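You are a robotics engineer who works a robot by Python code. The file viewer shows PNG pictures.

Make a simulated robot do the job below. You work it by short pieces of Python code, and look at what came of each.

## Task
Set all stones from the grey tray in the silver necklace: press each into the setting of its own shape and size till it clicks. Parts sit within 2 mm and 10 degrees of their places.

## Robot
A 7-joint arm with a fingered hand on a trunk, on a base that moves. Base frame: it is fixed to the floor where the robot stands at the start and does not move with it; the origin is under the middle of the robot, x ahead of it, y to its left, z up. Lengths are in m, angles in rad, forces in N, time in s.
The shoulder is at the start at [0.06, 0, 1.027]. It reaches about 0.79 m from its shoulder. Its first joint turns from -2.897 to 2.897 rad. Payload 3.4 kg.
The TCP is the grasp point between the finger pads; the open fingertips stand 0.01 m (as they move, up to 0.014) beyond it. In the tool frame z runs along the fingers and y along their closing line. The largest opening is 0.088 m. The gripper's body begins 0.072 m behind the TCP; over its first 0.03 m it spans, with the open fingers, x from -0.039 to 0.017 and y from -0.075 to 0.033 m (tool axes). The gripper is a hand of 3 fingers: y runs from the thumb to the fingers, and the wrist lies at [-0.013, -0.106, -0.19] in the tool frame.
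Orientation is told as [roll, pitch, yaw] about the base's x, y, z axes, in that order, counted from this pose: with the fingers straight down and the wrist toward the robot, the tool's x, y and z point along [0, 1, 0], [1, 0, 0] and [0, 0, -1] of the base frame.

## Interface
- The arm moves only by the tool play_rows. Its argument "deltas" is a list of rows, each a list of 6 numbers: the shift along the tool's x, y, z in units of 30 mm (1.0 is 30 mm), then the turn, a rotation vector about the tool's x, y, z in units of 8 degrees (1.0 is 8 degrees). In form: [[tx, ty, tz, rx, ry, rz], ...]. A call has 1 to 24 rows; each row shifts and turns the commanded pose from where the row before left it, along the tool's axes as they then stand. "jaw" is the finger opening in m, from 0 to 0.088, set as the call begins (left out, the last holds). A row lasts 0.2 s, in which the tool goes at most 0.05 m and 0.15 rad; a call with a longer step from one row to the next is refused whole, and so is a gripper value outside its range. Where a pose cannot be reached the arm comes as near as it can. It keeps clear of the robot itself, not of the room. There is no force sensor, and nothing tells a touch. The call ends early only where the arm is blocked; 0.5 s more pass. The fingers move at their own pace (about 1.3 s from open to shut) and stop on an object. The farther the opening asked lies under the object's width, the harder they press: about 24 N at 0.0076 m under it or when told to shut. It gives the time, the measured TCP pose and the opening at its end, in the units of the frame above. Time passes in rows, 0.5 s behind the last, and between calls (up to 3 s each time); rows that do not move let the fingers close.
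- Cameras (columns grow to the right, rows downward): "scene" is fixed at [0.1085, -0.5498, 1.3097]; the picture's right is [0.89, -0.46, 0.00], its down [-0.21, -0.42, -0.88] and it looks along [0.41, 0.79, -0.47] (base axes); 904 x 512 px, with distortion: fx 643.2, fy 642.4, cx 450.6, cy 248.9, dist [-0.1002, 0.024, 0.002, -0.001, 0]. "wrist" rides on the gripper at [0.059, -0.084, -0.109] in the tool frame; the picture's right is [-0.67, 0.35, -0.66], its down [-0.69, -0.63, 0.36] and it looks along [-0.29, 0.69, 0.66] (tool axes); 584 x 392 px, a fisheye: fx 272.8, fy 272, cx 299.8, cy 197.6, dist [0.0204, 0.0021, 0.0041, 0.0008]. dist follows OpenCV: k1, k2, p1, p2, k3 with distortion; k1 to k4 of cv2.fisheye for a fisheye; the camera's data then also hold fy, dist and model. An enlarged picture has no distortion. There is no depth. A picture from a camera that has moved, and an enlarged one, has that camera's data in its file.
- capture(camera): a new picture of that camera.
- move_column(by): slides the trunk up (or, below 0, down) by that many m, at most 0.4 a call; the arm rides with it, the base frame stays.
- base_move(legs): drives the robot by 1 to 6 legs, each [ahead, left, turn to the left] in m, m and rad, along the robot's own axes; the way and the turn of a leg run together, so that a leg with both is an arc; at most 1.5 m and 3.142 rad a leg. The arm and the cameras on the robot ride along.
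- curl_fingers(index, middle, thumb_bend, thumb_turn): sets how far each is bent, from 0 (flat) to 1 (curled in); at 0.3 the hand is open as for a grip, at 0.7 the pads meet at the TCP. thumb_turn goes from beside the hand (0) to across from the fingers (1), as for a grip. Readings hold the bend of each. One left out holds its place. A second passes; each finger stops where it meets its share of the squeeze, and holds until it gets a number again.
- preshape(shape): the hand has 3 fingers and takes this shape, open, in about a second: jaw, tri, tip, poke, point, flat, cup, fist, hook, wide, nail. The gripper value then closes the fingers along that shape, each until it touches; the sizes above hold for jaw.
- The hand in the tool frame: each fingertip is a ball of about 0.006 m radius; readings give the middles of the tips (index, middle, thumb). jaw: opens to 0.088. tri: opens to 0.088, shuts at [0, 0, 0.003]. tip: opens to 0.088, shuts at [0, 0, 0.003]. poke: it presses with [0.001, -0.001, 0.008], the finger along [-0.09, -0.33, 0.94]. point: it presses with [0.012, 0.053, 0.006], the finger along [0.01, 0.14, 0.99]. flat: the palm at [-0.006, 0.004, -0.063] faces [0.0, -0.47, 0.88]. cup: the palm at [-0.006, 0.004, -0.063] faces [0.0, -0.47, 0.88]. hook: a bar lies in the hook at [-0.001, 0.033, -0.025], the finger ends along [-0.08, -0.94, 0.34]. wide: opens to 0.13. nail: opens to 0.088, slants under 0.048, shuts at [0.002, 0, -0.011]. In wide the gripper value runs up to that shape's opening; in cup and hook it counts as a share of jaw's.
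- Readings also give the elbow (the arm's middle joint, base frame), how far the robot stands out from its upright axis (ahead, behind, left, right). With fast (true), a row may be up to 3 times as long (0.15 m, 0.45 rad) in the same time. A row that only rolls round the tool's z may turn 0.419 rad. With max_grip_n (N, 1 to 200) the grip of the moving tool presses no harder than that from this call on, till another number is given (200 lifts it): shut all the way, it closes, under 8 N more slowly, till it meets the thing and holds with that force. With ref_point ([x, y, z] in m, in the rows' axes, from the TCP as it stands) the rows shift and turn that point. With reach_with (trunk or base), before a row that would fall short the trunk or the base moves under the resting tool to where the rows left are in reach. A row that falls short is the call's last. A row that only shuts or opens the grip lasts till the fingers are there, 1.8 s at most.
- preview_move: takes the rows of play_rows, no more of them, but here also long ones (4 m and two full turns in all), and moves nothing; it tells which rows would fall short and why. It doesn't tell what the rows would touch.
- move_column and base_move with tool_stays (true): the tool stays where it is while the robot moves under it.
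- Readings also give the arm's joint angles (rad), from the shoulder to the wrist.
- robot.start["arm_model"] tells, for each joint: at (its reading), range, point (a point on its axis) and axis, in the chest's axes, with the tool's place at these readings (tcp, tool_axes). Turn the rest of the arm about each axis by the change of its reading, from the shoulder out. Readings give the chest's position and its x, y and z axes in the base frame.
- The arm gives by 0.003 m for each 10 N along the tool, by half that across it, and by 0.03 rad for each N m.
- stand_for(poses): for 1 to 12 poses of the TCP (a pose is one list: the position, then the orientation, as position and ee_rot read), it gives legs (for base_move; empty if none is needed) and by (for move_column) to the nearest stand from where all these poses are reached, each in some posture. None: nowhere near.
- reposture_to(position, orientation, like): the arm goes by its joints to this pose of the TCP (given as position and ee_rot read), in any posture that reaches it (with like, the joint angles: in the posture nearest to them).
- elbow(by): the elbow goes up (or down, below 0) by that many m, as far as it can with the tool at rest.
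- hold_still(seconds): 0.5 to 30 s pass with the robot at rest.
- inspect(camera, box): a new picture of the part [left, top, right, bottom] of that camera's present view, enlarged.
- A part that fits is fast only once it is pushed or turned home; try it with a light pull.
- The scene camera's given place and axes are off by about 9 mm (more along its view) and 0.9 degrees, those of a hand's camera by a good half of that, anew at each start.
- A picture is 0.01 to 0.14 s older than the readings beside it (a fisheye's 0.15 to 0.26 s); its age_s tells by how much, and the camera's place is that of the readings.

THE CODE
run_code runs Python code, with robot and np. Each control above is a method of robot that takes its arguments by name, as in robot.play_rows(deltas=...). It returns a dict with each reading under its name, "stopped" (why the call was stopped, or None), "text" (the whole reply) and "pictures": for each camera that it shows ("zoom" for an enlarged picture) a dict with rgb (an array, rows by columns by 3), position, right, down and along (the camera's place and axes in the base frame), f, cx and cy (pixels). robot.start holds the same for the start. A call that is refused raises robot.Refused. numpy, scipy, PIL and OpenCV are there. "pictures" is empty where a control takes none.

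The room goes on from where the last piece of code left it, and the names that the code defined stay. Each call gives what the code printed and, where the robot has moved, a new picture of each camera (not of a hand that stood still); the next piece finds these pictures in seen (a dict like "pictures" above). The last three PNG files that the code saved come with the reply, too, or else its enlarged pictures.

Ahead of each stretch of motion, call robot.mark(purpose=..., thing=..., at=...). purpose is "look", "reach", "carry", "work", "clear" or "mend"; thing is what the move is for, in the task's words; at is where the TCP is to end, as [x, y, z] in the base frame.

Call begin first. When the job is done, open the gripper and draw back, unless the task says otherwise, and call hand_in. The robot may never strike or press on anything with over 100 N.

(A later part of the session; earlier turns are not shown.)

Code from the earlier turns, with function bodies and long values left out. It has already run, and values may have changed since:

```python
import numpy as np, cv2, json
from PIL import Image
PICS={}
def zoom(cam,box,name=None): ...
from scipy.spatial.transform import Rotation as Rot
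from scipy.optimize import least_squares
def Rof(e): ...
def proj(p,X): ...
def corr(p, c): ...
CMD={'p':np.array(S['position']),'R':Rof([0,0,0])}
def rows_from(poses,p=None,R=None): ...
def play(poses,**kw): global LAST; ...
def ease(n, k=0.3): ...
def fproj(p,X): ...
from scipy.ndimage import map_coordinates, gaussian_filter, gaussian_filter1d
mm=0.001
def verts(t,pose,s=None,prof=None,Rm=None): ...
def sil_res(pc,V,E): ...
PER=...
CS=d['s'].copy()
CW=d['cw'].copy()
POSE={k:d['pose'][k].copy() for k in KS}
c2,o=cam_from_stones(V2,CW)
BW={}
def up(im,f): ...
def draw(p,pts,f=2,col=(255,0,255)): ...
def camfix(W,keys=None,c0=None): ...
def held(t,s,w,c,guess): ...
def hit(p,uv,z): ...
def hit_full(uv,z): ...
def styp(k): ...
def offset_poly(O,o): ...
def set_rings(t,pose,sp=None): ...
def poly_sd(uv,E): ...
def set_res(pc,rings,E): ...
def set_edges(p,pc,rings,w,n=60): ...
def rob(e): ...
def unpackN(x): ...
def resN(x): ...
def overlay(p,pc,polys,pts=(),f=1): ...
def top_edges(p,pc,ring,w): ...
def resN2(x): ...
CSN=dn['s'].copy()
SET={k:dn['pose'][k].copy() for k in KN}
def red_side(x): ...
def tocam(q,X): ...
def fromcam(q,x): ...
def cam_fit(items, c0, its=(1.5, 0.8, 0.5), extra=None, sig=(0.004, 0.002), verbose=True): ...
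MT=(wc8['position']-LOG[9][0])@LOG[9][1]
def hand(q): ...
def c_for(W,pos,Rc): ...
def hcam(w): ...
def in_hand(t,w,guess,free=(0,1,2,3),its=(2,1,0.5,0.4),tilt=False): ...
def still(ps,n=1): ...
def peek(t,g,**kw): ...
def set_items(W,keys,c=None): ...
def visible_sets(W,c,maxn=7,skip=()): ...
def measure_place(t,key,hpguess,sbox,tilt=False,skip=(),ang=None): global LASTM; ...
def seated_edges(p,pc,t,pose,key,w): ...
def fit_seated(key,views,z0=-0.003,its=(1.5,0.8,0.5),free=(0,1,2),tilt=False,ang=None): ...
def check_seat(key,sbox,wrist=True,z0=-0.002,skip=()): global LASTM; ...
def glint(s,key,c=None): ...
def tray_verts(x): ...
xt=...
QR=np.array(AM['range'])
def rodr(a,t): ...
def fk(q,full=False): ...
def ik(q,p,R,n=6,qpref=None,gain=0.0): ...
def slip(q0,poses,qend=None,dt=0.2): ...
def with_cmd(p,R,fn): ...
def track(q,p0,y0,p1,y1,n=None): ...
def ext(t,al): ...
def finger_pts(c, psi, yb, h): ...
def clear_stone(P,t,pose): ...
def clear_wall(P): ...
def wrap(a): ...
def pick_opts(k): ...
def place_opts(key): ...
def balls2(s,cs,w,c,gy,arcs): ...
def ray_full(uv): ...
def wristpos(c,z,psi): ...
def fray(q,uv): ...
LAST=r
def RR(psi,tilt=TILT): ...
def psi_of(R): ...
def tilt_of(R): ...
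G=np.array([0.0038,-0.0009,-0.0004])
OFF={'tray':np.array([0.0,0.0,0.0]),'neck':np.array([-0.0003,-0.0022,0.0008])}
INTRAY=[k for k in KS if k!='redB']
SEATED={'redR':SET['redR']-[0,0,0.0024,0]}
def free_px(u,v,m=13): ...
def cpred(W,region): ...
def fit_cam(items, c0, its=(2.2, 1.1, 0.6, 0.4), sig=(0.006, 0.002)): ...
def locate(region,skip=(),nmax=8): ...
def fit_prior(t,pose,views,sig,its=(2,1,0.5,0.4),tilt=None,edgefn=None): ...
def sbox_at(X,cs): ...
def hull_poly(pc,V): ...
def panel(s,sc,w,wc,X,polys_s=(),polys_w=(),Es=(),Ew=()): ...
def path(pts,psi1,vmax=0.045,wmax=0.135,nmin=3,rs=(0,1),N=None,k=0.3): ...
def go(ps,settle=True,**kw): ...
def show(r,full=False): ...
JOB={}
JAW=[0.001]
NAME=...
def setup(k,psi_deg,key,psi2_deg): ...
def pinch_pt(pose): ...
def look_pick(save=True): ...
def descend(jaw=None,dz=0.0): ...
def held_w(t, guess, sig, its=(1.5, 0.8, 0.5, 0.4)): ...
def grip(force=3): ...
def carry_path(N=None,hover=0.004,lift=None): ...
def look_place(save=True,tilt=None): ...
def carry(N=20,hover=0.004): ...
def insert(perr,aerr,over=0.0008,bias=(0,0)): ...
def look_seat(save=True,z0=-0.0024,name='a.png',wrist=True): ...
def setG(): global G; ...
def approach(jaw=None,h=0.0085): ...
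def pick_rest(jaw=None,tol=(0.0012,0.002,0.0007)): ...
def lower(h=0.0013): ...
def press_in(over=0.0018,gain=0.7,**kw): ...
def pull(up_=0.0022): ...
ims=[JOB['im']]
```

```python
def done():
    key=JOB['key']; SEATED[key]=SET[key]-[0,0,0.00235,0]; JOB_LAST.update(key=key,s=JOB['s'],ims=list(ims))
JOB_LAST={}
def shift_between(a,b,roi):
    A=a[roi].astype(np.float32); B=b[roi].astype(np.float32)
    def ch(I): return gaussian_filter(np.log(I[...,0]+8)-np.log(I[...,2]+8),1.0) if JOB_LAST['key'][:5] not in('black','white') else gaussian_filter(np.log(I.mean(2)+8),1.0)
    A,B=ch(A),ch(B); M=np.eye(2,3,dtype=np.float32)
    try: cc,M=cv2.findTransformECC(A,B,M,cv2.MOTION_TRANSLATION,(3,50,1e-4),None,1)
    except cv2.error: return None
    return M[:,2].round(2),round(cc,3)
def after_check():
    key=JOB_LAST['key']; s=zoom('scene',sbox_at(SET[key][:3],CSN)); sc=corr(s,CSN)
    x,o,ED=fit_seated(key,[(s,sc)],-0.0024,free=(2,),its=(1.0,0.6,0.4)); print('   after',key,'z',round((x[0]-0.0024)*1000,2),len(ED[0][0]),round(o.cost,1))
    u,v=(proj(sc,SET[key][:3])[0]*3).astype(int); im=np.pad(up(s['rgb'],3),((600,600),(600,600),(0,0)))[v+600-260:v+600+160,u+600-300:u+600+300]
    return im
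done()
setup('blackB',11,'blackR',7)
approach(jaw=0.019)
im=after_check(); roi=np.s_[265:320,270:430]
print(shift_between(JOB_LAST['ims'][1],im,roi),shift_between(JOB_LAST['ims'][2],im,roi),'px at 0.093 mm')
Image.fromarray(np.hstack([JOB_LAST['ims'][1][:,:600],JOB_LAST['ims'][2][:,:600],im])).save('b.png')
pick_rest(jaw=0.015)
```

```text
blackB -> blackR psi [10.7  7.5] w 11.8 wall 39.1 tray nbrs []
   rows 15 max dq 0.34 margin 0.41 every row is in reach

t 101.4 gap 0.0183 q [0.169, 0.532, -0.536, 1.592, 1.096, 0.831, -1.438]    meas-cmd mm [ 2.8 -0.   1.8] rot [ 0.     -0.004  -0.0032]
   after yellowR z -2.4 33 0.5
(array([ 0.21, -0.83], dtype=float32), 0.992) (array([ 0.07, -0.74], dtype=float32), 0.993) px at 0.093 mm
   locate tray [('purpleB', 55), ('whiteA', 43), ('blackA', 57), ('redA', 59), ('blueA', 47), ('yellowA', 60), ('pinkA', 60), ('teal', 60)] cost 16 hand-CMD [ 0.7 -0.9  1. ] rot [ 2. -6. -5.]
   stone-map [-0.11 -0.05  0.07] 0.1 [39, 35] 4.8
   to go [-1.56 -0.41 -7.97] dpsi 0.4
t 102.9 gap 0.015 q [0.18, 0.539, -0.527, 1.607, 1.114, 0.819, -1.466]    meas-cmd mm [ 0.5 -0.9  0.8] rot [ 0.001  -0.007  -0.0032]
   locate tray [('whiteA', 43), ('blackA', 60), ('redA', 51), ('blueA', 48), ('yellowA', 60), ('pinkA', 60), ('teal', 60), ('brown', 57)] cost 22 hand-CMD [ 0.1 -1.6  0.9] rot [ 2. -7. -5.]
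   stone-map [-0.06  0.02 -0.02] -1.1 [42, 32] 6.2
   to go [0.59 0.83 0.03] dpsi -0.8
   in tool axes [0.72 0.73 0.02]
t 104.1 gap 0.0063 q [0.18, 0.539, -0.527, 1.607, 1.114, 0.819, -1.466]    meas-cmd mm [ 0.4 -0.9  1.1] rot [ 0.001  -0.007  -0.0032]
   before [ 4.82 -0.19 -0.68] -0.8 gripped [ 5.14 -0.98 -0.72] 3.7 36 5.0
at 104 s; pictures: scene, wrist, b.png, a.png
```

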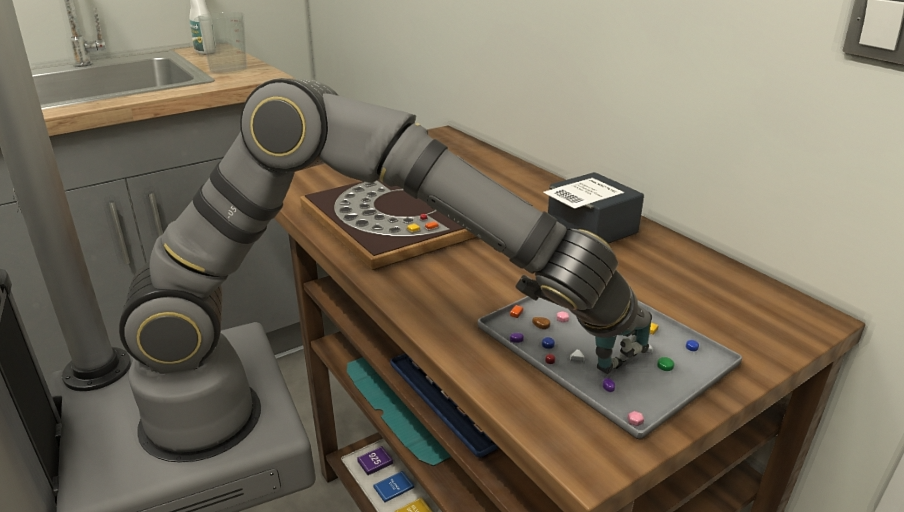

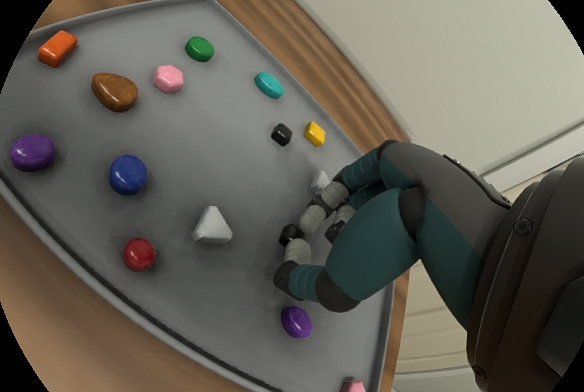

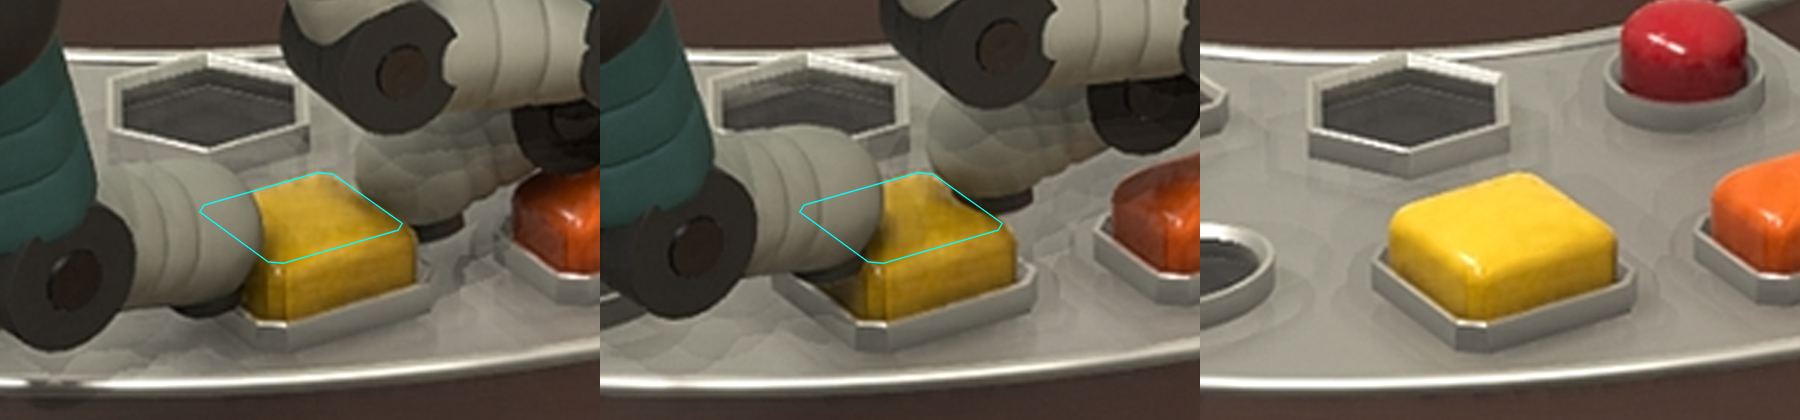

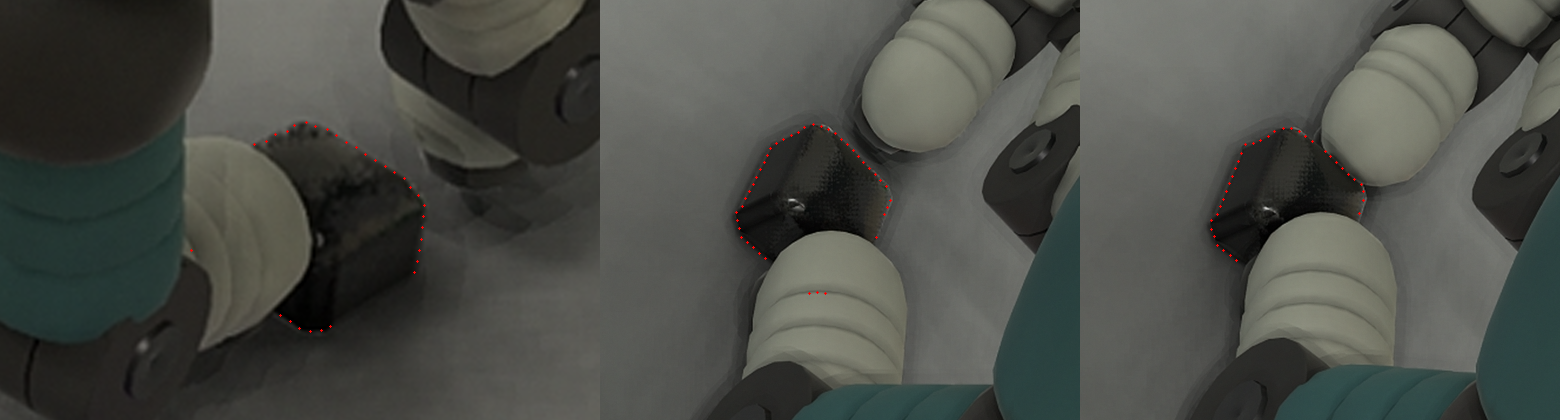

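```python
def carry_path(N=None,hover=0.004):
    key=JOB['key']; h=JOB['held']; t=JOB['t']
    comp=wrap(h[1]+JOB['al'])-(np.radians(2.2) if t in('orange','yellow','black','pink','white') else 0) if t in PER else 0
    R=RR(JOB['psi2']-comp); fin=SET[key][:3]-R@(h[0]+[0,0,0.0005])-OFF['neck']; tgt=fin+[0,0,hover]; p0=CMD['p'].copy(); zt=0.862
    a=np.r_[p0[:2],zt-0.012]; b=np.r_[tgt[:2],zt]
    return path([a,a+[0,0,0.012],a*0.5+b*0.5+[0,0,0.012],b+[0,0,0.003],b,tgt],JOB['psi2']-comp,rs=(0.05,0.94),N=N,k=0.25),fin
OFF['neck']=np.array([-0.0009,-0.0018,0.0028])
carry(); look_place(tilt=0.3); Image.fromarray(up(JOB['im'],1.4)).save('a.png')
```

```text
model [0.019 0.056 0.064] max dq 0.27 margin 0.4
t 109.0 gap 0.0 q [-0.476, 0.075, 0.243, 2.065, -0.808, 0.555, 1.215]    meas-cmd mm [ 0.7 -0.7  2.5] rot [-0.002   0.003   0.0019]
   locate neck [('blueR', 58), ('greenR', 60), ('teal', 59), ('brown', 46), ('blueL', 59), ('greenL', 58), ('blackL', 52), ('whiteL', 60)] cost 55 hand-CMD [-1.2 -2.   2.7] rot [-0.  6.  2.]
   stone-setting [-0.02 -0.76  5.06] ang 1.0 tilt [0.231 0.135] held [ 4.59 -0.68 -1.36] was [ 5.14 -0.98 -0.72] [6, 15] 3.5
at 109 s; pictures: scene, wrist, a.png
```

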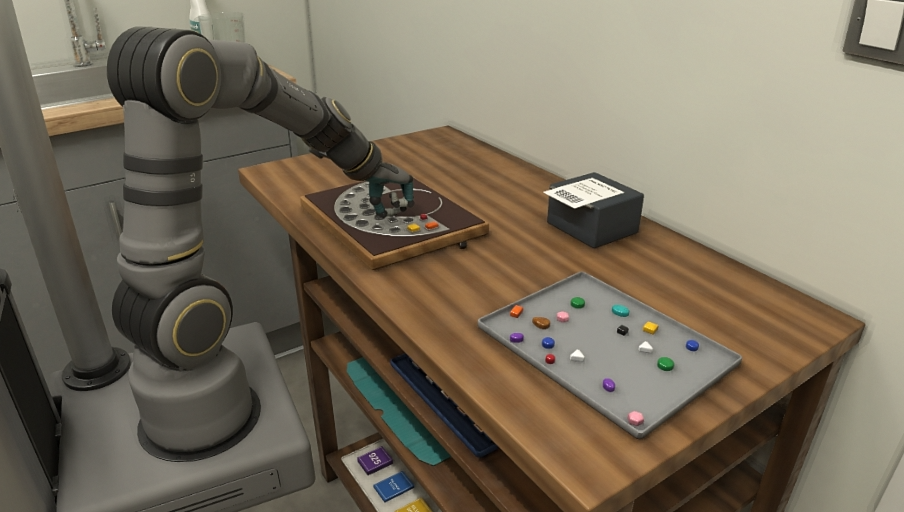

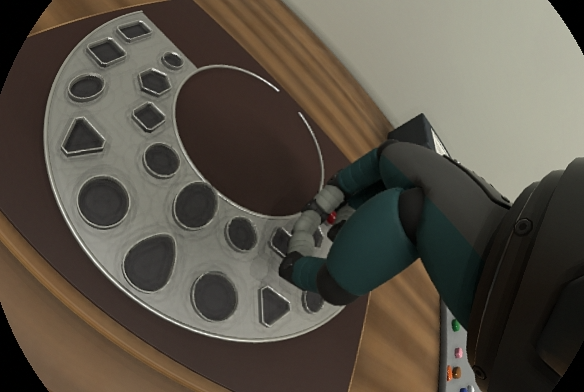

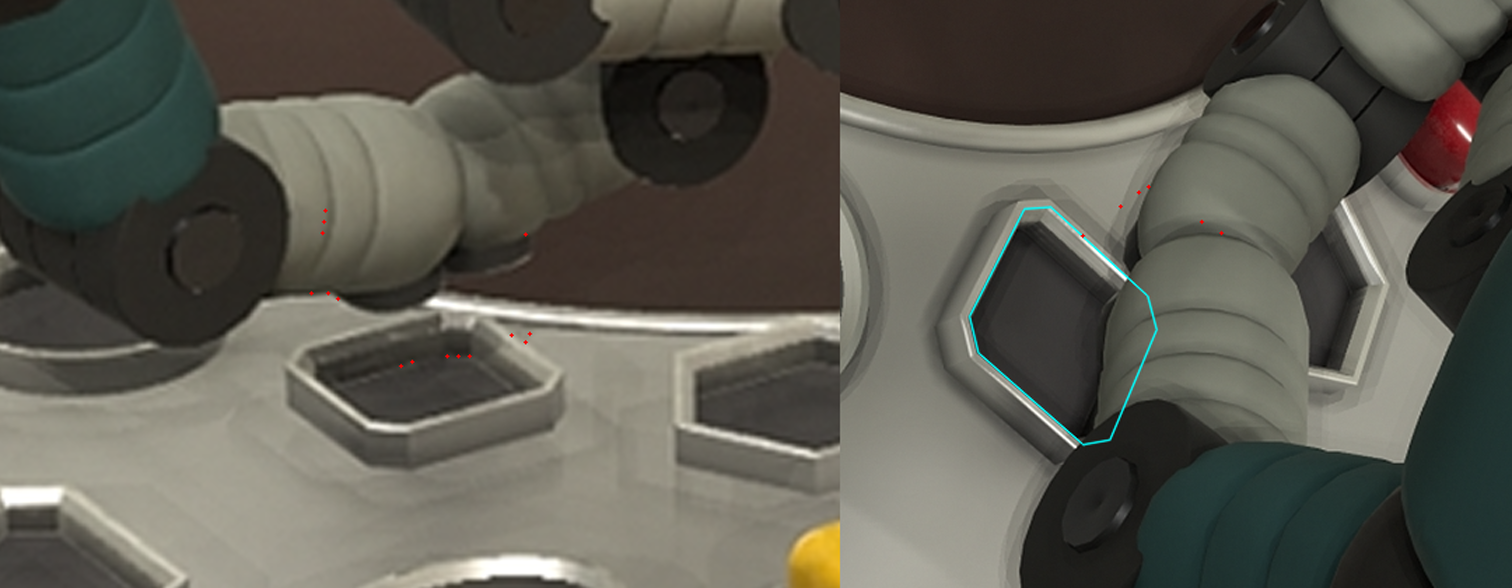

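```python
p=zoom('scene',[388,200,538,285],'s_drop2'); pc=corr(p,CSN)
g=hit_full((463,244),0.805); u,v=proj(pc,g)[0].astype(int); print(g,u,v)
im=p['rgb'][v-70:v+70,u-100:u+100].astype(float)
Image.fromarray(up(np.clip(255*(im/255)**0.6,0,255).astype(np.uint8),7)).save('a.png')
```

```text
[0.54384535 0.27620559 0.805     ] 454 264
at 109 s; pictures: a.png
```

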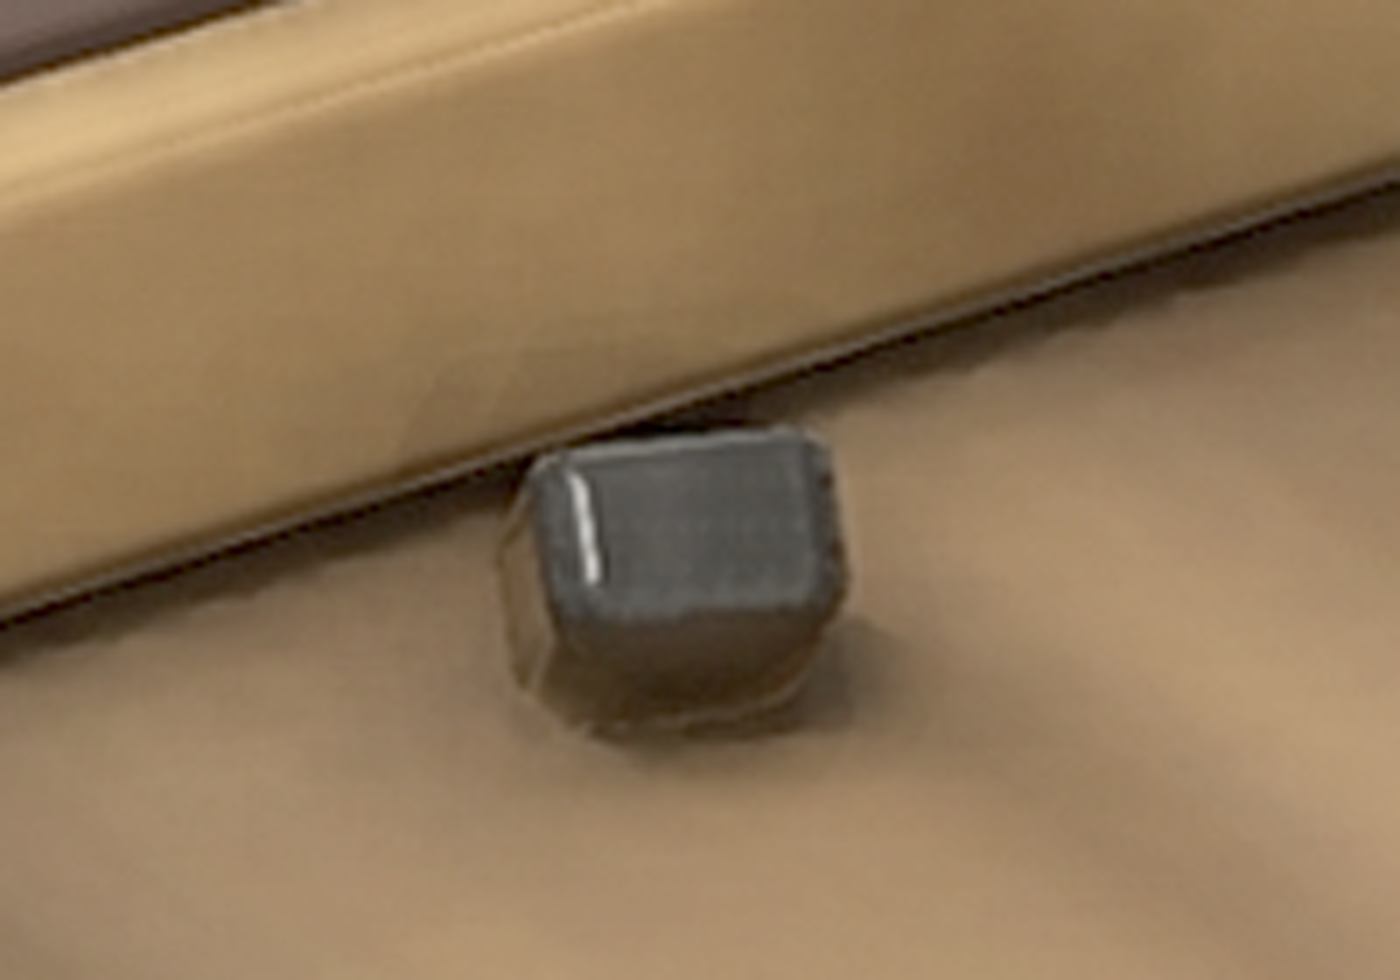

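```python
r=robot.hold_still(seconds=0.5); LAST=r
p2=zoom('scene',[388,200,538,285],'s_drop2b')
def gam(im,g=0.6): return np.clip(255*(im/255.)**g,0,255).astype(np.uint8)
Image.fromarray(np.hstack([up(gam(q_['rgb'][v-45:v+45,u-50:u+50]),7) for q_ in (p,p2)])).save('a.png')
W=robot.capture(camera='wrist')['pictures']['wrist']; print(fproj(corr(W,CW),g))
```

```text
[[369.90919769 256.96689975]]
at 110 s; pictures: scene, wrist, a.png
```

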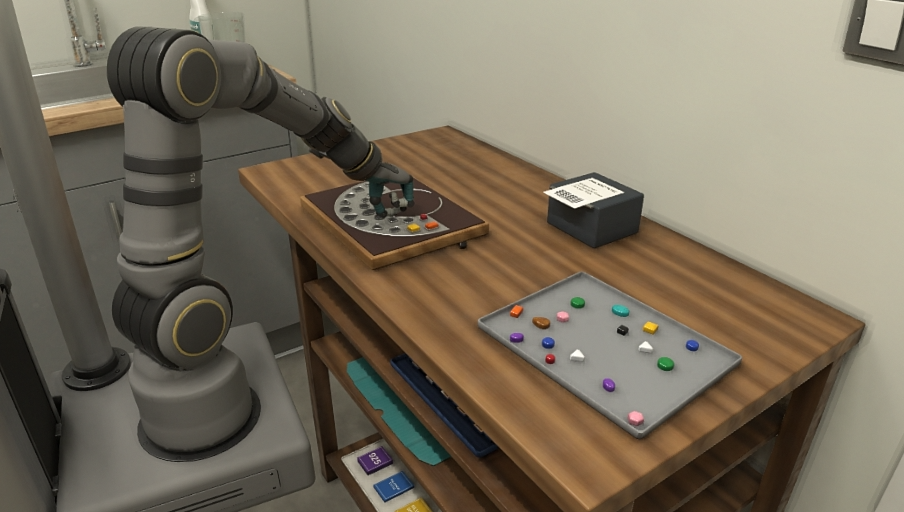

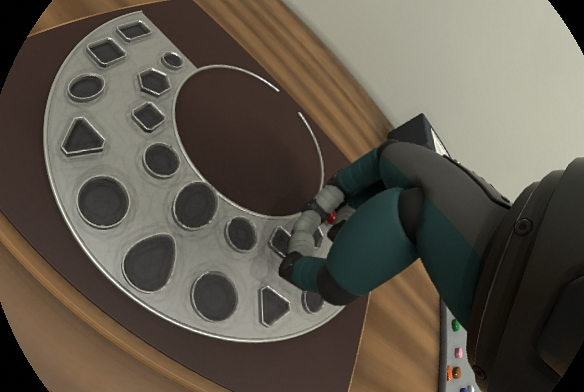

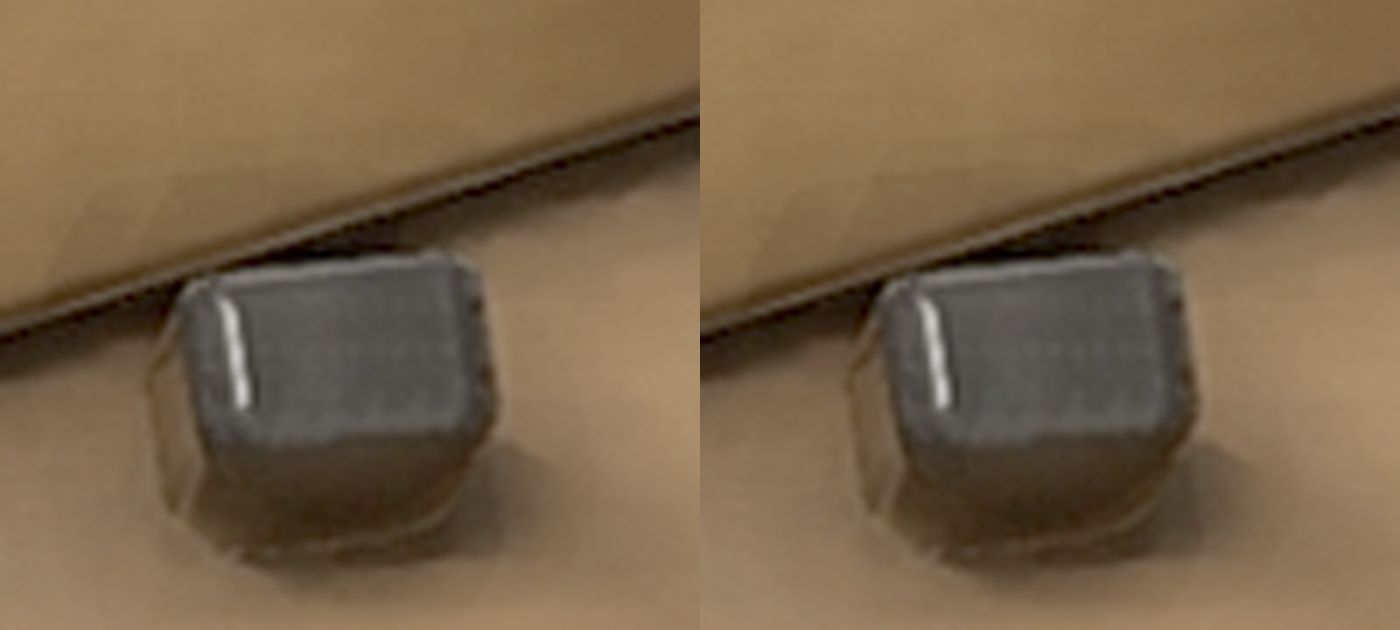

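```python
ZTAB=0.8008
pts=np.array([(540,460),(570,447),(680,437),(790,428),(820,440),(835,470),(846,580),(835,615),(800,685),(770,705),(680,720),(590,732),(565,722),(515,678),(500,560),(520,505)])
E=(pts+0.5)/7-0.5+[u-100,v-70]
VB=verts('black',np.zeros(4))-[0,0,0.0034]
def tilted(x,zt=None):
    # x: x,y, azimuth of the top's facing, angle of the top's normal from straight up, spin about own axis
    Rm=Rot.from_euler('ZYZ',[x[2],x[3],x[4]]).as_matrix(); V=VB@Rm.T; return V+[x[0],x[1],(ZTAB if zt is None else zt)-V[:,2].min()],Rm
res_=[]
for az in np.radians([-130,-110,-90]):
    for th in np.radians([60,90,120,150]):
        for sp in (0,0.3,-0.3):
            o=least_squares(lambda x:sil_res(pc,tilted(x)[0],E),[g[0],g[1],az,th,sp],x_scale=[.001,.001,.1,.1,.1]); res_.append((o.cost,o.x))
res_.sort(key=lambda a:a[0]); seen_=[]
for c_,x in res_:
    if not any(np.abs(x[2:]-y[2:]).max()<0.05 for y in seen_): seen_.append(x); print(round(c_,2),x[:2].round(4),np.degrees(x[2:]).round(1))
    if len(seen_)>4: break
XB=res_[0][1]; V,Rm=tilted(XB)
Image.fromarray(overlay(dict(p,rgb=gam(p['rgb'])),pc,[V[:8],V[8:16],V[16:]],f=7)[(v-45)*7:(v+45)*7,(u-50)*7:(u+50)*7]).save('a.png')
e1,e2=hit(pc,((0+0.5)/7+u-100,(625)/7+v-70),ZTAB+0.001),hit(pc,(1399/7+u-100,(178)/7+v-70),ZTAB+0.001); dv=(e2-e1)/np.linalg.norm(e2-e1); print('board edge',e1,e2,np.degrees(np.arctan2(dv[1],dv[0])),'stone to board',np.cross(np.r_[XB[:2],0]-e1,dv)[2])
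```

```text
2.62 [0.5394 0.2699] [-49.5 167.4  75.2]
2.62 [0.5394 0.2699] [ -49.5  167.4 -194.8]
2.67 [0.5378 0.267 ] [-103.1  127.9    1.9]
2.69 [0.5378 0.2671] [-105.5  128.1   89.5]
3.46 [0.5393 0.2704] [-224.7   13.3   98.8]
board edge [0.51718095 0.283946   0.8018    ] [0.58436235 0.29329266 0.8018    ] 7.920472248315854 stone to board 0.016996049669188877
at 110 s; pictures: a.png
```

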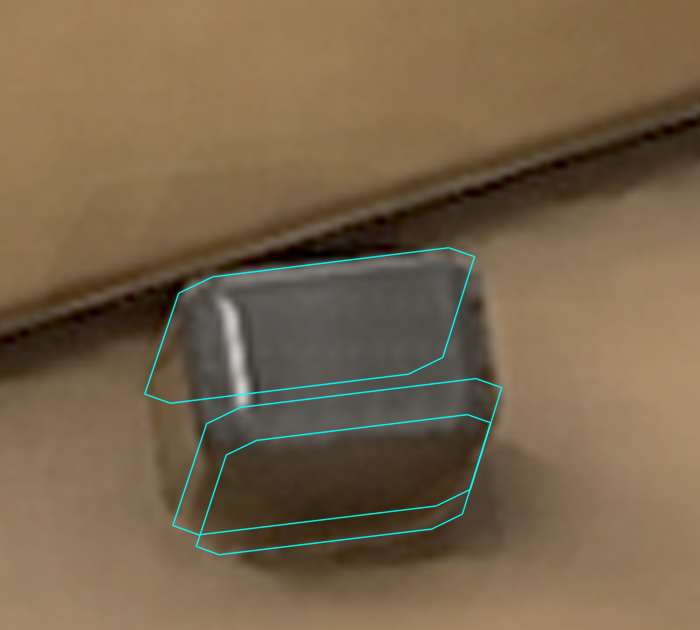

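```python
XB=[x for c_,x in res_ if abs(np.degrees(x[3])-128)<3 and abs(x[4])<0.1][0]; V,Rm=tilted(XB); print(XB[:2],np.degrees(XB[2:]))
q2=corr(PICS['w_hand2'],c2); hp2,hR2=hand(q2); TI,TT=(BW['i'][:3]-hp2)@hR2,(BW['t'][:3]-hp2)@hR2; print('tip balls',(TI*1000).round(1),(TT*1000).round(1))
GT=(TI+TT)/2+[0.0003,-0.0005,-0.0003]
def R3(psi,rho): return Rof([0,0,psi])@Rot.from_rotvec([0,rho,0]).as_matrix()
def contact(XB,zt=None):
    V,Rm=tilted(XB,zt); c=V[:8].mean(0)+Rm[:,2]*0.0028; uh=-Rm[:,0]*np.sign(-Rm[2,0])
    return c+uh*((ZTAB if zt is None else zt)+0.0083-c[2])/uh[2]
XC=contact(XB); psiB=XB[2]+np.pi/2; print(XC,np.degrees(psiB))
def blend(pts,fR,N,k=0.3,rs=(0,1)):
    from math import comb
    C=np.array(pts,float); u_=np.linspace(0,1,400); n=len(C)-1
    B=sum(comb(n,i)*(u_**i*(1-u_)**(n-i))[:,None]*C[i] for i in range(n+1)); L=np.r_[0,np.cumsum(np.linalg.norm(np.diff(B,axis=0),axis=1))]
    s=ease(N,k); P=np.array([np.interp(s*L[-1],L,B[:,j]) for j in range(3)]).T
    return [(P[i],fR(np.clip((s[i]-rs[0])/(rs[1]-rs[0]),0,1))) for i in range(N)]
from scipy.spatial.transform import Slerp
def slerp(Ra,Rb): 
    f=Slerp([0,1],Rot.from_matrix([Ra,Rb])); return lambda s:f(s).as_matrix()
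RA=R3(psiB,np.radians(42)); OFFB=np.array([-0.0009,-0.0019,0.002])
tgt=XC+[0,0,0.036]-RA@GT-OFFB; p0=CMD['p'].copy()
ps1=blend([p0,p0+[0,0,0.05],tgt+[0,0.02,0.03],tgt],slerp(CMD['R'],RA),11,rs=(0.15,1))
print(robot.preview_move(deltas=rows_from(ps1))['text'])
RB=R3(psiB,np.radians(-35)); XE=XC+[-0.01,-0.07,0]
ps2=blend([XC,XC+[0,0,0.015],XE+[0,0,0.015],XE],slerp(RA,RB),16); ps2=[(q-Q@GT-OFFB,Q) for q,Q in ps2]
Sl,qs=slip(np.array(LAST['joint angles']),[(CMD['p'],CMD['R'])]+ps1+[(ps2[0][0],RA)]+ps2); print(qs[[11,12,16,20,24,-1]].round(2),np.abs(np.diff(qs,axis=0)).max())
print([fk(q,True)[3][[3,5]].round(2).tolist() for q in qs[[12,-1]]], 'camera',ps2[-1][0]+RB@MT)
```

```text
[0.53783841 0.2670226 ] [-103.09739771  127.90420651    1.88572602]
tip balls [ 1.3 16.7  4.7] [  1.7 -14.9   4. ]
[0.53761605 0.26634649 0.8091    ] -13.097397712190656
every row is in reach
fingertips at the last pose, as now bent (base frame): [[0.54, 0.26, 0.858], [0.527, 0.231, 0.876], [0.53, 0.259, 0.858]]
[[-0.24  0.07 -0.12  2.22  1.71  0.31 -0.97]
 [-0.23  0.16 -0.12  2.25  2.04  0.36 -1.31]
 [-0.25  0.11 -0.08  2.18  1.26  0.15 -0.6 ]
 [-0.93  0.16 -0.64  2.02 -0.44  0.45  0.92]
 [-1.04  0.35 -0.66  1.86 -0.68  0.79  0.97]
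 [-1.07  0.47 -0.66  1.8  -0.73  0.9   0.96]] 0.8537501213935536
[[[0.17, 0.13, 1.15], [0.4, 0.16, 0.94]], [[0.18, 0.23, 1.12], [0.45, 0.32, 0.97]]] camera [0.46956794 0.32921617 0.86849868]
at 110 s; pictures: scene, wrist
```

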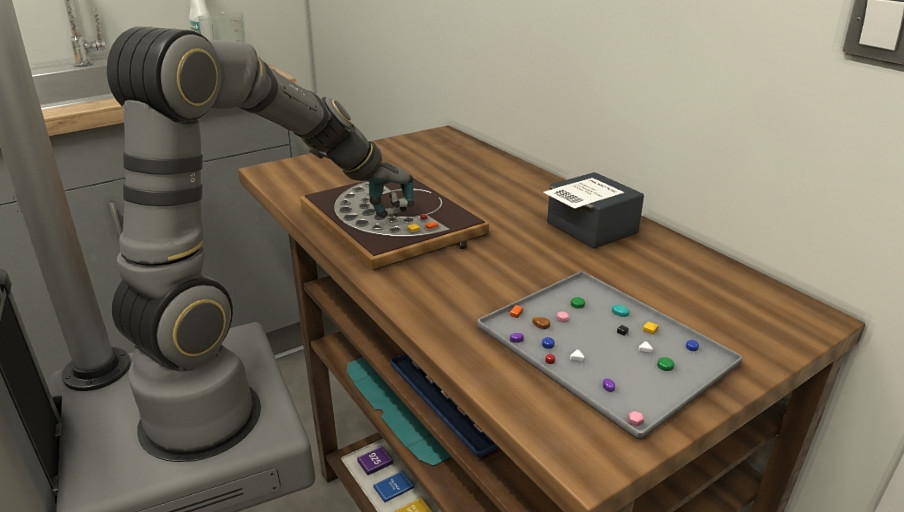

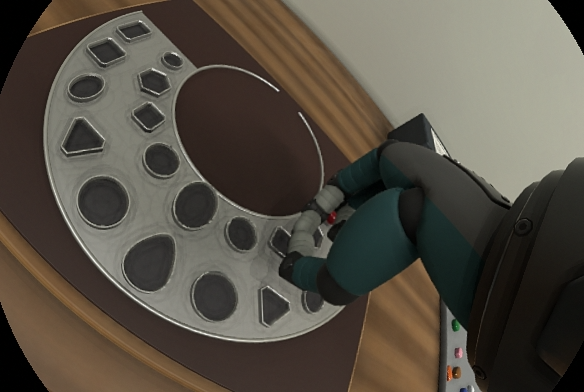

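```python
RB=R3(np.radians(72),np.radians(-42)); XE=np.array([0.535,0.205,XC[2]+0.0005])
def twist(XC,RA,off,N=18):
    ps=blend([XC,XC+[0,0,0.012],XC+[0,-0.03,0.012],XE+[0,0,0.012],XE],slerp(RA,RB),N,rs=(0.2,0.9)); return [(q-Q@GT-off,Q) for q,Q in ps]
ps2=twist(XC,RA,OFFB,20)
Sl,qs=slip(np.array(LAST['joint angles']),[(CMD['p'],CMD['R'])]+ps1+[(XC-RA@GT-OFFB,RA)]+ps2); print(qs[[11,12,16,20,24,28,-1]].round(2),np.abs(np.diff(qs[12:],axis=0)).max(),np.abs(np.diff(qs[:12],axis=0)).max())
print('row turn',np.linalg.norm(np.array(rows_from(ps2,XC-RA@GT-OFFB,RA))[:,3:],axis=1).max()*0.1396,'camera',[(q+Q@MT).round(3).tolist() for q,Q in ps2[4::3]])
print('stone top normal at the end',(RB@RA.T@Rm[:,2]).round(2),'pinch line rise',[round(Q[2,1],2) for q,Q in ps2[::3]])
tgt=XC+[0,0,0.036]-RA@GT-OFFB; p0=CMD['p'].copy()
ps1=blend([p0,p0+[0,0,0.05],tgt+[0,0.02,0.03],tgt],slerp(CMD['R'],RA),16,rs=(0.15,1))
robot.mark(purpose='mend',thing='fallen black stone',at=(XC-RA@GT).tolist())
play(ps1); r=robot.preshape(shape='tip')
p0=CMD['p'].copy(); go([(p0-[0,0,z],RA) for z in (0,0.001,0.003,0.007,0.012,0.017,0.020)],jaw=0.019,max_grip_n=10)
W=robot.capture(camera='wrist')['pictures']['wrist']; w=zoom('wrist',[235,185,345,295]); s=zoom('scene',[388,200,538,285])
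Image.fromarray(np.hstack([gam(w['rgb']),up(gam(s['rgb'][100:392,300:600]),2)])).save('a.png')
```

```text
[[-0.24  0.07 -0.12  2.22  1.71  0.31 -0.97]
 [-0.23  0.16 -0.12  2.25  2.05  0.36 -1.31]
 [-0.22  0.15 -0.12  2.24  1.99  0.36 -1.26]
 [-0.21  0.12 -0.14  2.22  1.81  0.37 -1.54]
 [-0.24  0.08 -0.16  2.22  1.71  0.36 -2.24]
 [-0.25  0.05 -0.16  2.28  1.78  0.37 -3.04]
 [-0.24  0.06 -0.17  2.29  1.82  0.38 -3.09]] 0.21679390679888044 0.6769518236003707
row turn 0.20229878814522745 camera [[0.446, 0.248, 0.939], [0.427, 0.243, 0.927], [0.405, 0.225, 0.9], [0.394, 0.189, 0.873], [0.394, 0.163, 0.858], [0.394, 0.161, 0.855]]
stone top normal at the end [ 0.66 -0.21  0.72] pinch line rise [np.float64(0.0), np.float64(0.0), np.float64(0.12), np.float64(0.29), np.float64(0.22), np.float64(0.0), np.float64(0.0)]
t 113.1 gap 0.0 q [-0.201, 0.068, -0.093, 2.208, 1.669, 0.312, -0.93]    meas-cmd mm [ 0.8 -1.2  1.4] rot [-0.006  -0.001   0.0016]
t 117.6 gap 0.0194 q [-0.202, 0.117, -0.094, 2.225, 1.868, 0.328, -1.133]    meas-cmd mm [ 0.9 -0.9  2.6] rot [-0.004  -0.001   0.0016]
at 118 s; pictures: scene, wrist, a.png
```

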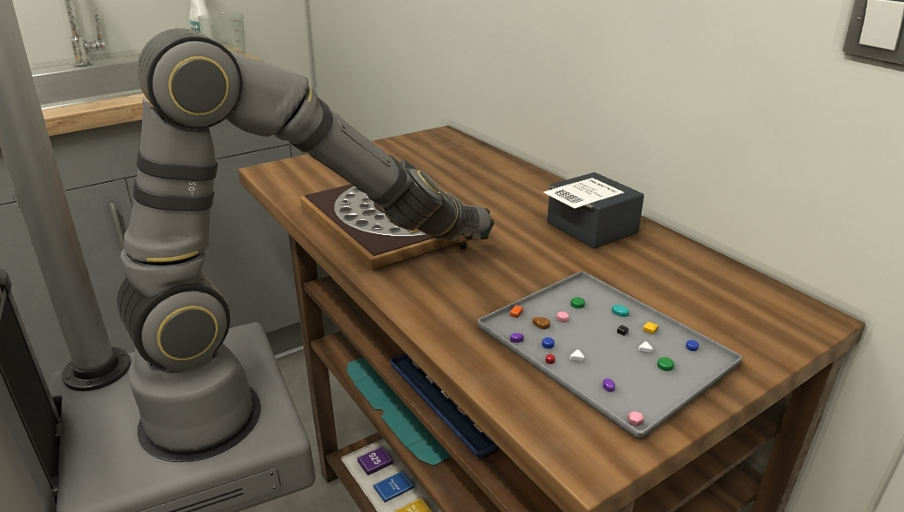

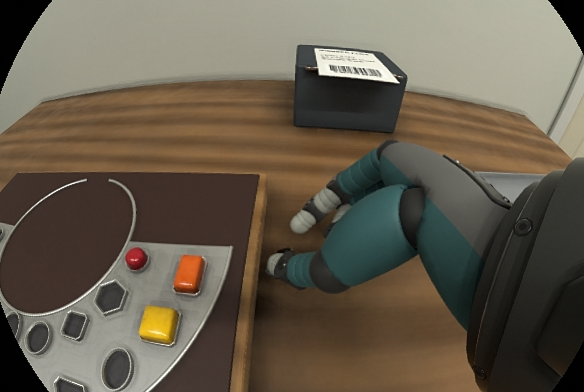

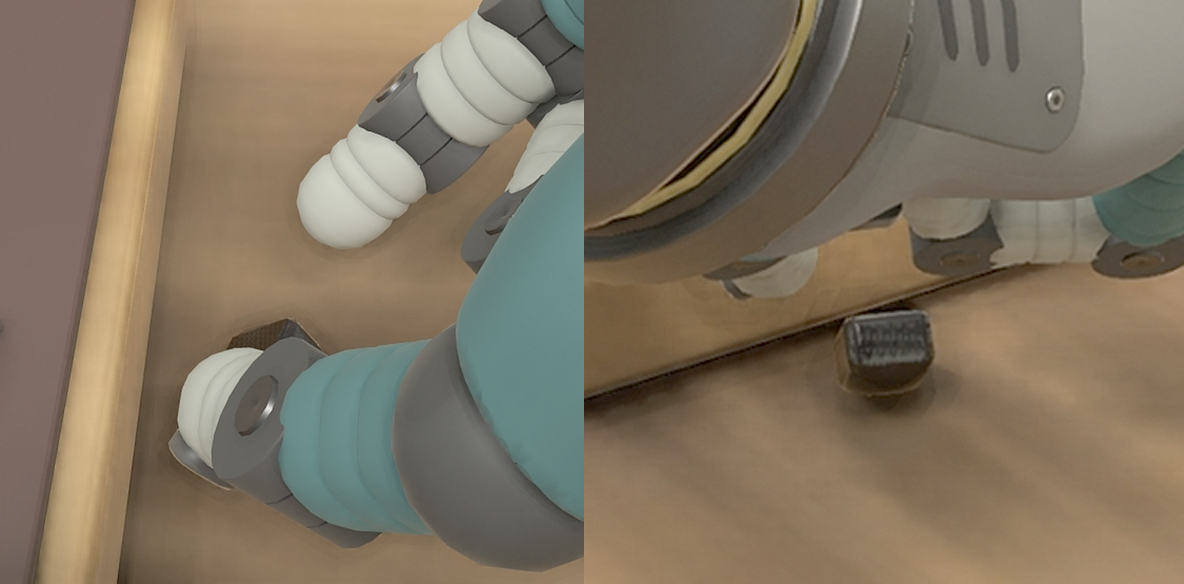

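```python
import inspect
np.set_printoptions(precision=4,suppress=True)
for k in POSE: print(k,POSE[k],k in INTRAY)
for k in SET: print(k,SET[k],k in SEATED)
print(xt)
s=robot.capture(camera='scene')['pictures']['scene']; w=robot.capture(camera='wrist')['pictures']['wrist']
Image.fromarray(s['rgb']).save('a.png'); Image.fromarray(up(gam(w['rgb']),2)).save('b.png')
z=zoom('scene',sbox_at(XC,CS)); Image.fromarray(gam(z['rgb'])).save('c.png')
```

```text
orangeA [0.5177 0.0664 0.8033 0.6175] True
greenA [0.6065 0.0468 0.8033 0.0098] True
pinkA [0.5671 0.0274 0.8033 0.9815] True
brown [0.533  0.0294 0.8033 2.1591] True
purpleA [0.4862 0.0149 0.8033 2.803 ] True
blueA [ 0.5162 -0.0127  0.8033  0.0165] True
redA [ 0.4998 -0.0415  0.8033 -0.0087] True
redB [ 0.565  -0.0229  0.8033  0.    ] False
whiteA [ 0.5337 -0.0516  0.8033  0.8909] True
teal [0.6478 0.0039 0.8033 2.0162] True
blackA [ 0.6202 -0.0341  0.8033  0.397 ] True
yellowA [ 0.6573 -0.0469  0.8033  0.4269] True
whiteB [ 0.6221 -0.0771  0.8033  0.8393] True
blueB [ 0.6795 -0.1018  0.8033  0.0006] True
greenB [ 0.6219 -0.1143  0.8033 -0.0043] True
blackB [ 0.5693 -0.0848  0.8033  0.1862] False
orangeB [ 0.5676 -0.1148  0.8033  0.4428] False
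purpleB [ 0.5339 -0.1133  0.8033  1.3668] True
yellowB [ 0.5613 -0.1498  0.8033  1.0653] False
pinkB [ 0.5249 -0.1718  0.8033  0.0596] True
orangeR [0.5041 0.3139 0.8292 0.1305] True
yellowR [0.4736 0.3191 0.8292 0.1305] True
purpleR [0.4456 0.3324 0.8292 0.1305] False
whiteR [0.4227 0.3528 0.8292 3.2721] False
greenR [0.4056 0.3799 0.8292 0.1305] False
brown [0.3971 0.4106 0.8292 0.1305] False
greenL [0.3974 0.4425 0.8292 0.1305] False
whiteL [0.4068 0.4729 0.8292 3.2721] False
purpleL [0.4239 0.4987 0.8292 0.1305] False
yellowL [0.4474 0.5188 0.8292 0.1305] False
orangeL [0.4755 0.5316 0.8292 0.1305] False
redR [0.505  0.3489 0.8292 0.1305] True
pinkR [0.4791 0.3542 0.8292 0.1305] False
blackR [0.4566 0.368  0.8292 0.1305] False
blueR [0.4401 0.3888 0.8292 0.1305] False
teal [0.4317 0.4151 0.8292 0.1305] False
blueL [0.4331 0.4429 0.8292 0.1305] False
blackL [0.4437 0.467  0.8292 0.1305] False
pinkL [0.4617 0.4863 0.8292 0.1305] False
redL [0.4855 0.498  0.8292 0.1305] False
[ 0.5863 -0.0419  0.2059  0.1052  0.1353  0.8102  0.8009]
at 118 s; pictures: a.png, b.png, c.png
```

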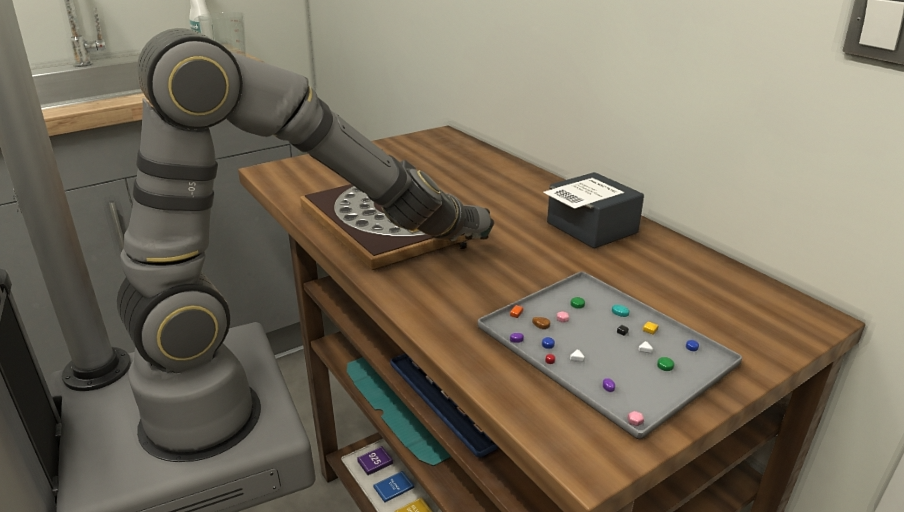

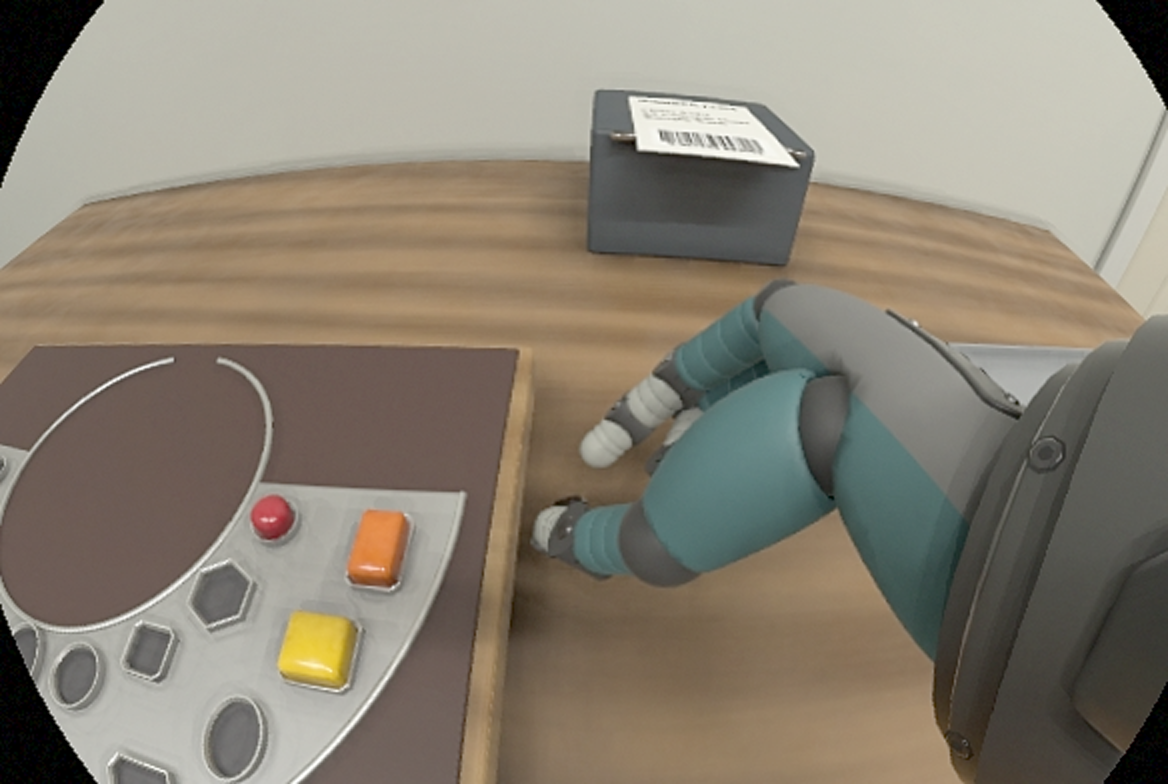

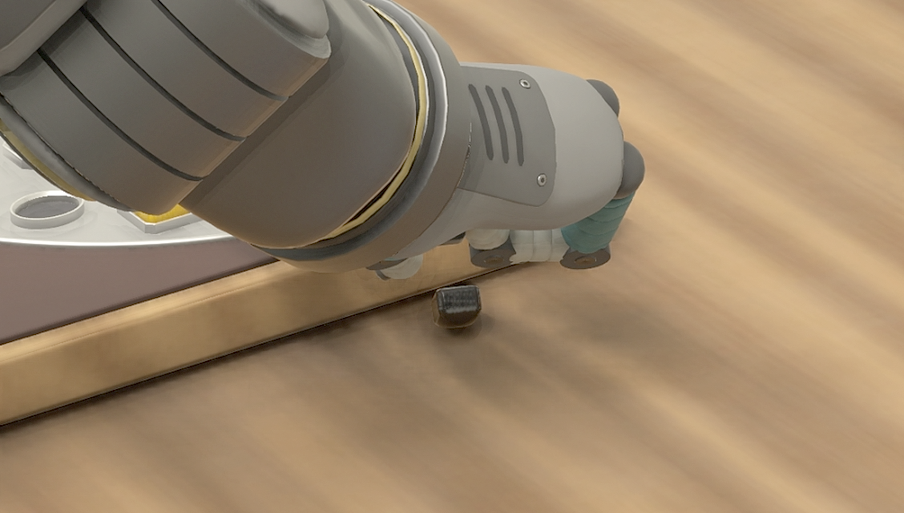

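```python
L=locate('neck')
print('pinch pt now',L['hp']+L['hR']@GT,'XC',XC,'err',((XC-(L['hp']+L['hR']@GT))*1000).round(2))
print('XB',XB,'QR',QR)
q0=np.array(LAST['joint angles'])
def twist2(XC,RA,RBb,XE,off,N):
    pa,ra=np.radians([-13.1,42]); 
    ps=blend([XC,XC+[0,0,0.012],XC+[0,-0.03,0.012],XE+[0,0,0.012],XE],slerp(RA,RBb),N,rs=(0.15,0.92),k=0.2); return [(q-Q@GT-off,Q) for q,Q in ps]
off=L['hp']-CMD['p']
for yaw,roll in [(72,-42),(60,-42),(50,-42),(40,-42),(30,-42),(20,-42),(60,-38),(45,-38)]:
    RBb=R3(np.radians(yaw),np.radians(roll)); ps=twist2(XC,RA,RBb,XE,off,24)
    p0=XC-RA@GT-off
    Sl,qs=slip(q0,[(p0,RA)]+ps); rows=np.array(rows_from(ps,p0,RA))
    wr=[p+R@np.array([-0.013,-0.106,-0.19]) for p,R in ps]
    print(yaw,roll,'maxturn',(np.linalg.norm(rows[:,3:],axis=1).max()*np.radians(8)).round(3),'qend',qs[-1].round(2),'dq',np.abs(np.diff(qs,axis=0)).max().round(2),'tilt',max(abs(R[2,1]) for p,R in ps).round(2),'wrist',wr[-1].round(3),'cam',(ps[-1][0]+ps[-1][1]@np.array([0.059,-0.084,-0.109])).round(3),Sl.round(3))
```

```text
locate neck [('orangeR', 31), ('yellowR', 30), ('redR', 33), ('pinkR', 52), ('purpleR', 57), ('blackR', 53)] cost 12 hand-CMD [-1.8 -1.2  1.7] rot [-6. -1. -0.]
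pinch pt now [0.5368 0.2671 0.8248] XC [0.5376 0.2663 0.8091] err [  0.86  -0.73 -15.71]
XB [ 0.5378  0.267  -1.7994  2.2323  0.0329] QR [[-2.8623  2.8623]
 [-1.4661  2.0595]
 [-2.5656  2.5656]
 [ 0.0349  2.5656]
 [-2.8623  2.8623]
 [-2.0071  2.0071]
 [-3.002   3.002 ]]
72 -42 maxturn 0.134 qend [-0.22  0.06 -0.15  2.29  1.81  0.38 -3.09] dq 0.16 tilt 0.29 wrist [0.391 0.142 0.962] cam [0.398 0.162 0.854] [ 0.021 -0.029  0.023]
60 -42 maxturn 0.126 qend [-0.36  0.04 -0.17  2.31  2.47  0.18 -3.54] dq 0.3 tilt 0.25 wrist [0.381 0.173 0.962] cam [0.392 0.192 0.854] [ 0.023 -0.008  0.023]
50 -42 maxturn 0.12 qend [ 0.14  0.06  0.43  2.3   0.73 -0.19 -1.64] dq 0.24 tilt 0.21 wrist [0.377 0.201 0.962] cam [0.392 0.217 0.854] [ 0.022 -0.091  0.092]
40 -42 maxturn 0.114 qend [-1.69  0.45 -1.43  2.26 -0.6  -0.07  0.15] dq 0.39 tilt 0.18 wrist [0.379 0.229 0.962] cam [0.396 0.242 0.854] [ 0.046 -0.18   0.269]
30 -42 maxturn 0.109 qend [-1.64  0.46 -1.32  2.19 -1.09  0.14  0.79] dq 0.43 tilt 0.15 wrist [0.385 0.256 0.962] cam [0.405 0.266 0.854] [ 0.058 -0.216  0.274]
20 -42 maxturn 0.105 qend [-1.39  0.36 -0.98  2.1  -1.13  0.44  0.89] dq 0.49 tilt 0.11 wrist [0.396 0.281 0.962] cam [0.417 0.288 0.854] [ 0.057 -0.256  0.271]
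60 -38 maxturn 0.123 qend [-0.25  0.05 -0.09  2.27  1.93  0.17 -2.97] dq 0.24 tilt 0.24 wrist [0.39  0.168 0.97 ] cam [0.395 0.19  0.862] [ 0.02  -0.021  0.028]
45 -38 maxturn 0.113 qend [-1.53  0.22 -1.3   2.25 -0.44 -0.05 -0.23] dq 0.32 tilt 0.19 wrist [0.385 0.207 0.97 ] cam [0.396 0.228 0.862] [ 0.05  -0.143  0.2  ]
at 118 s; pictures: 622_zoom.png, 623_zoom.png, 624_zoom.png
```

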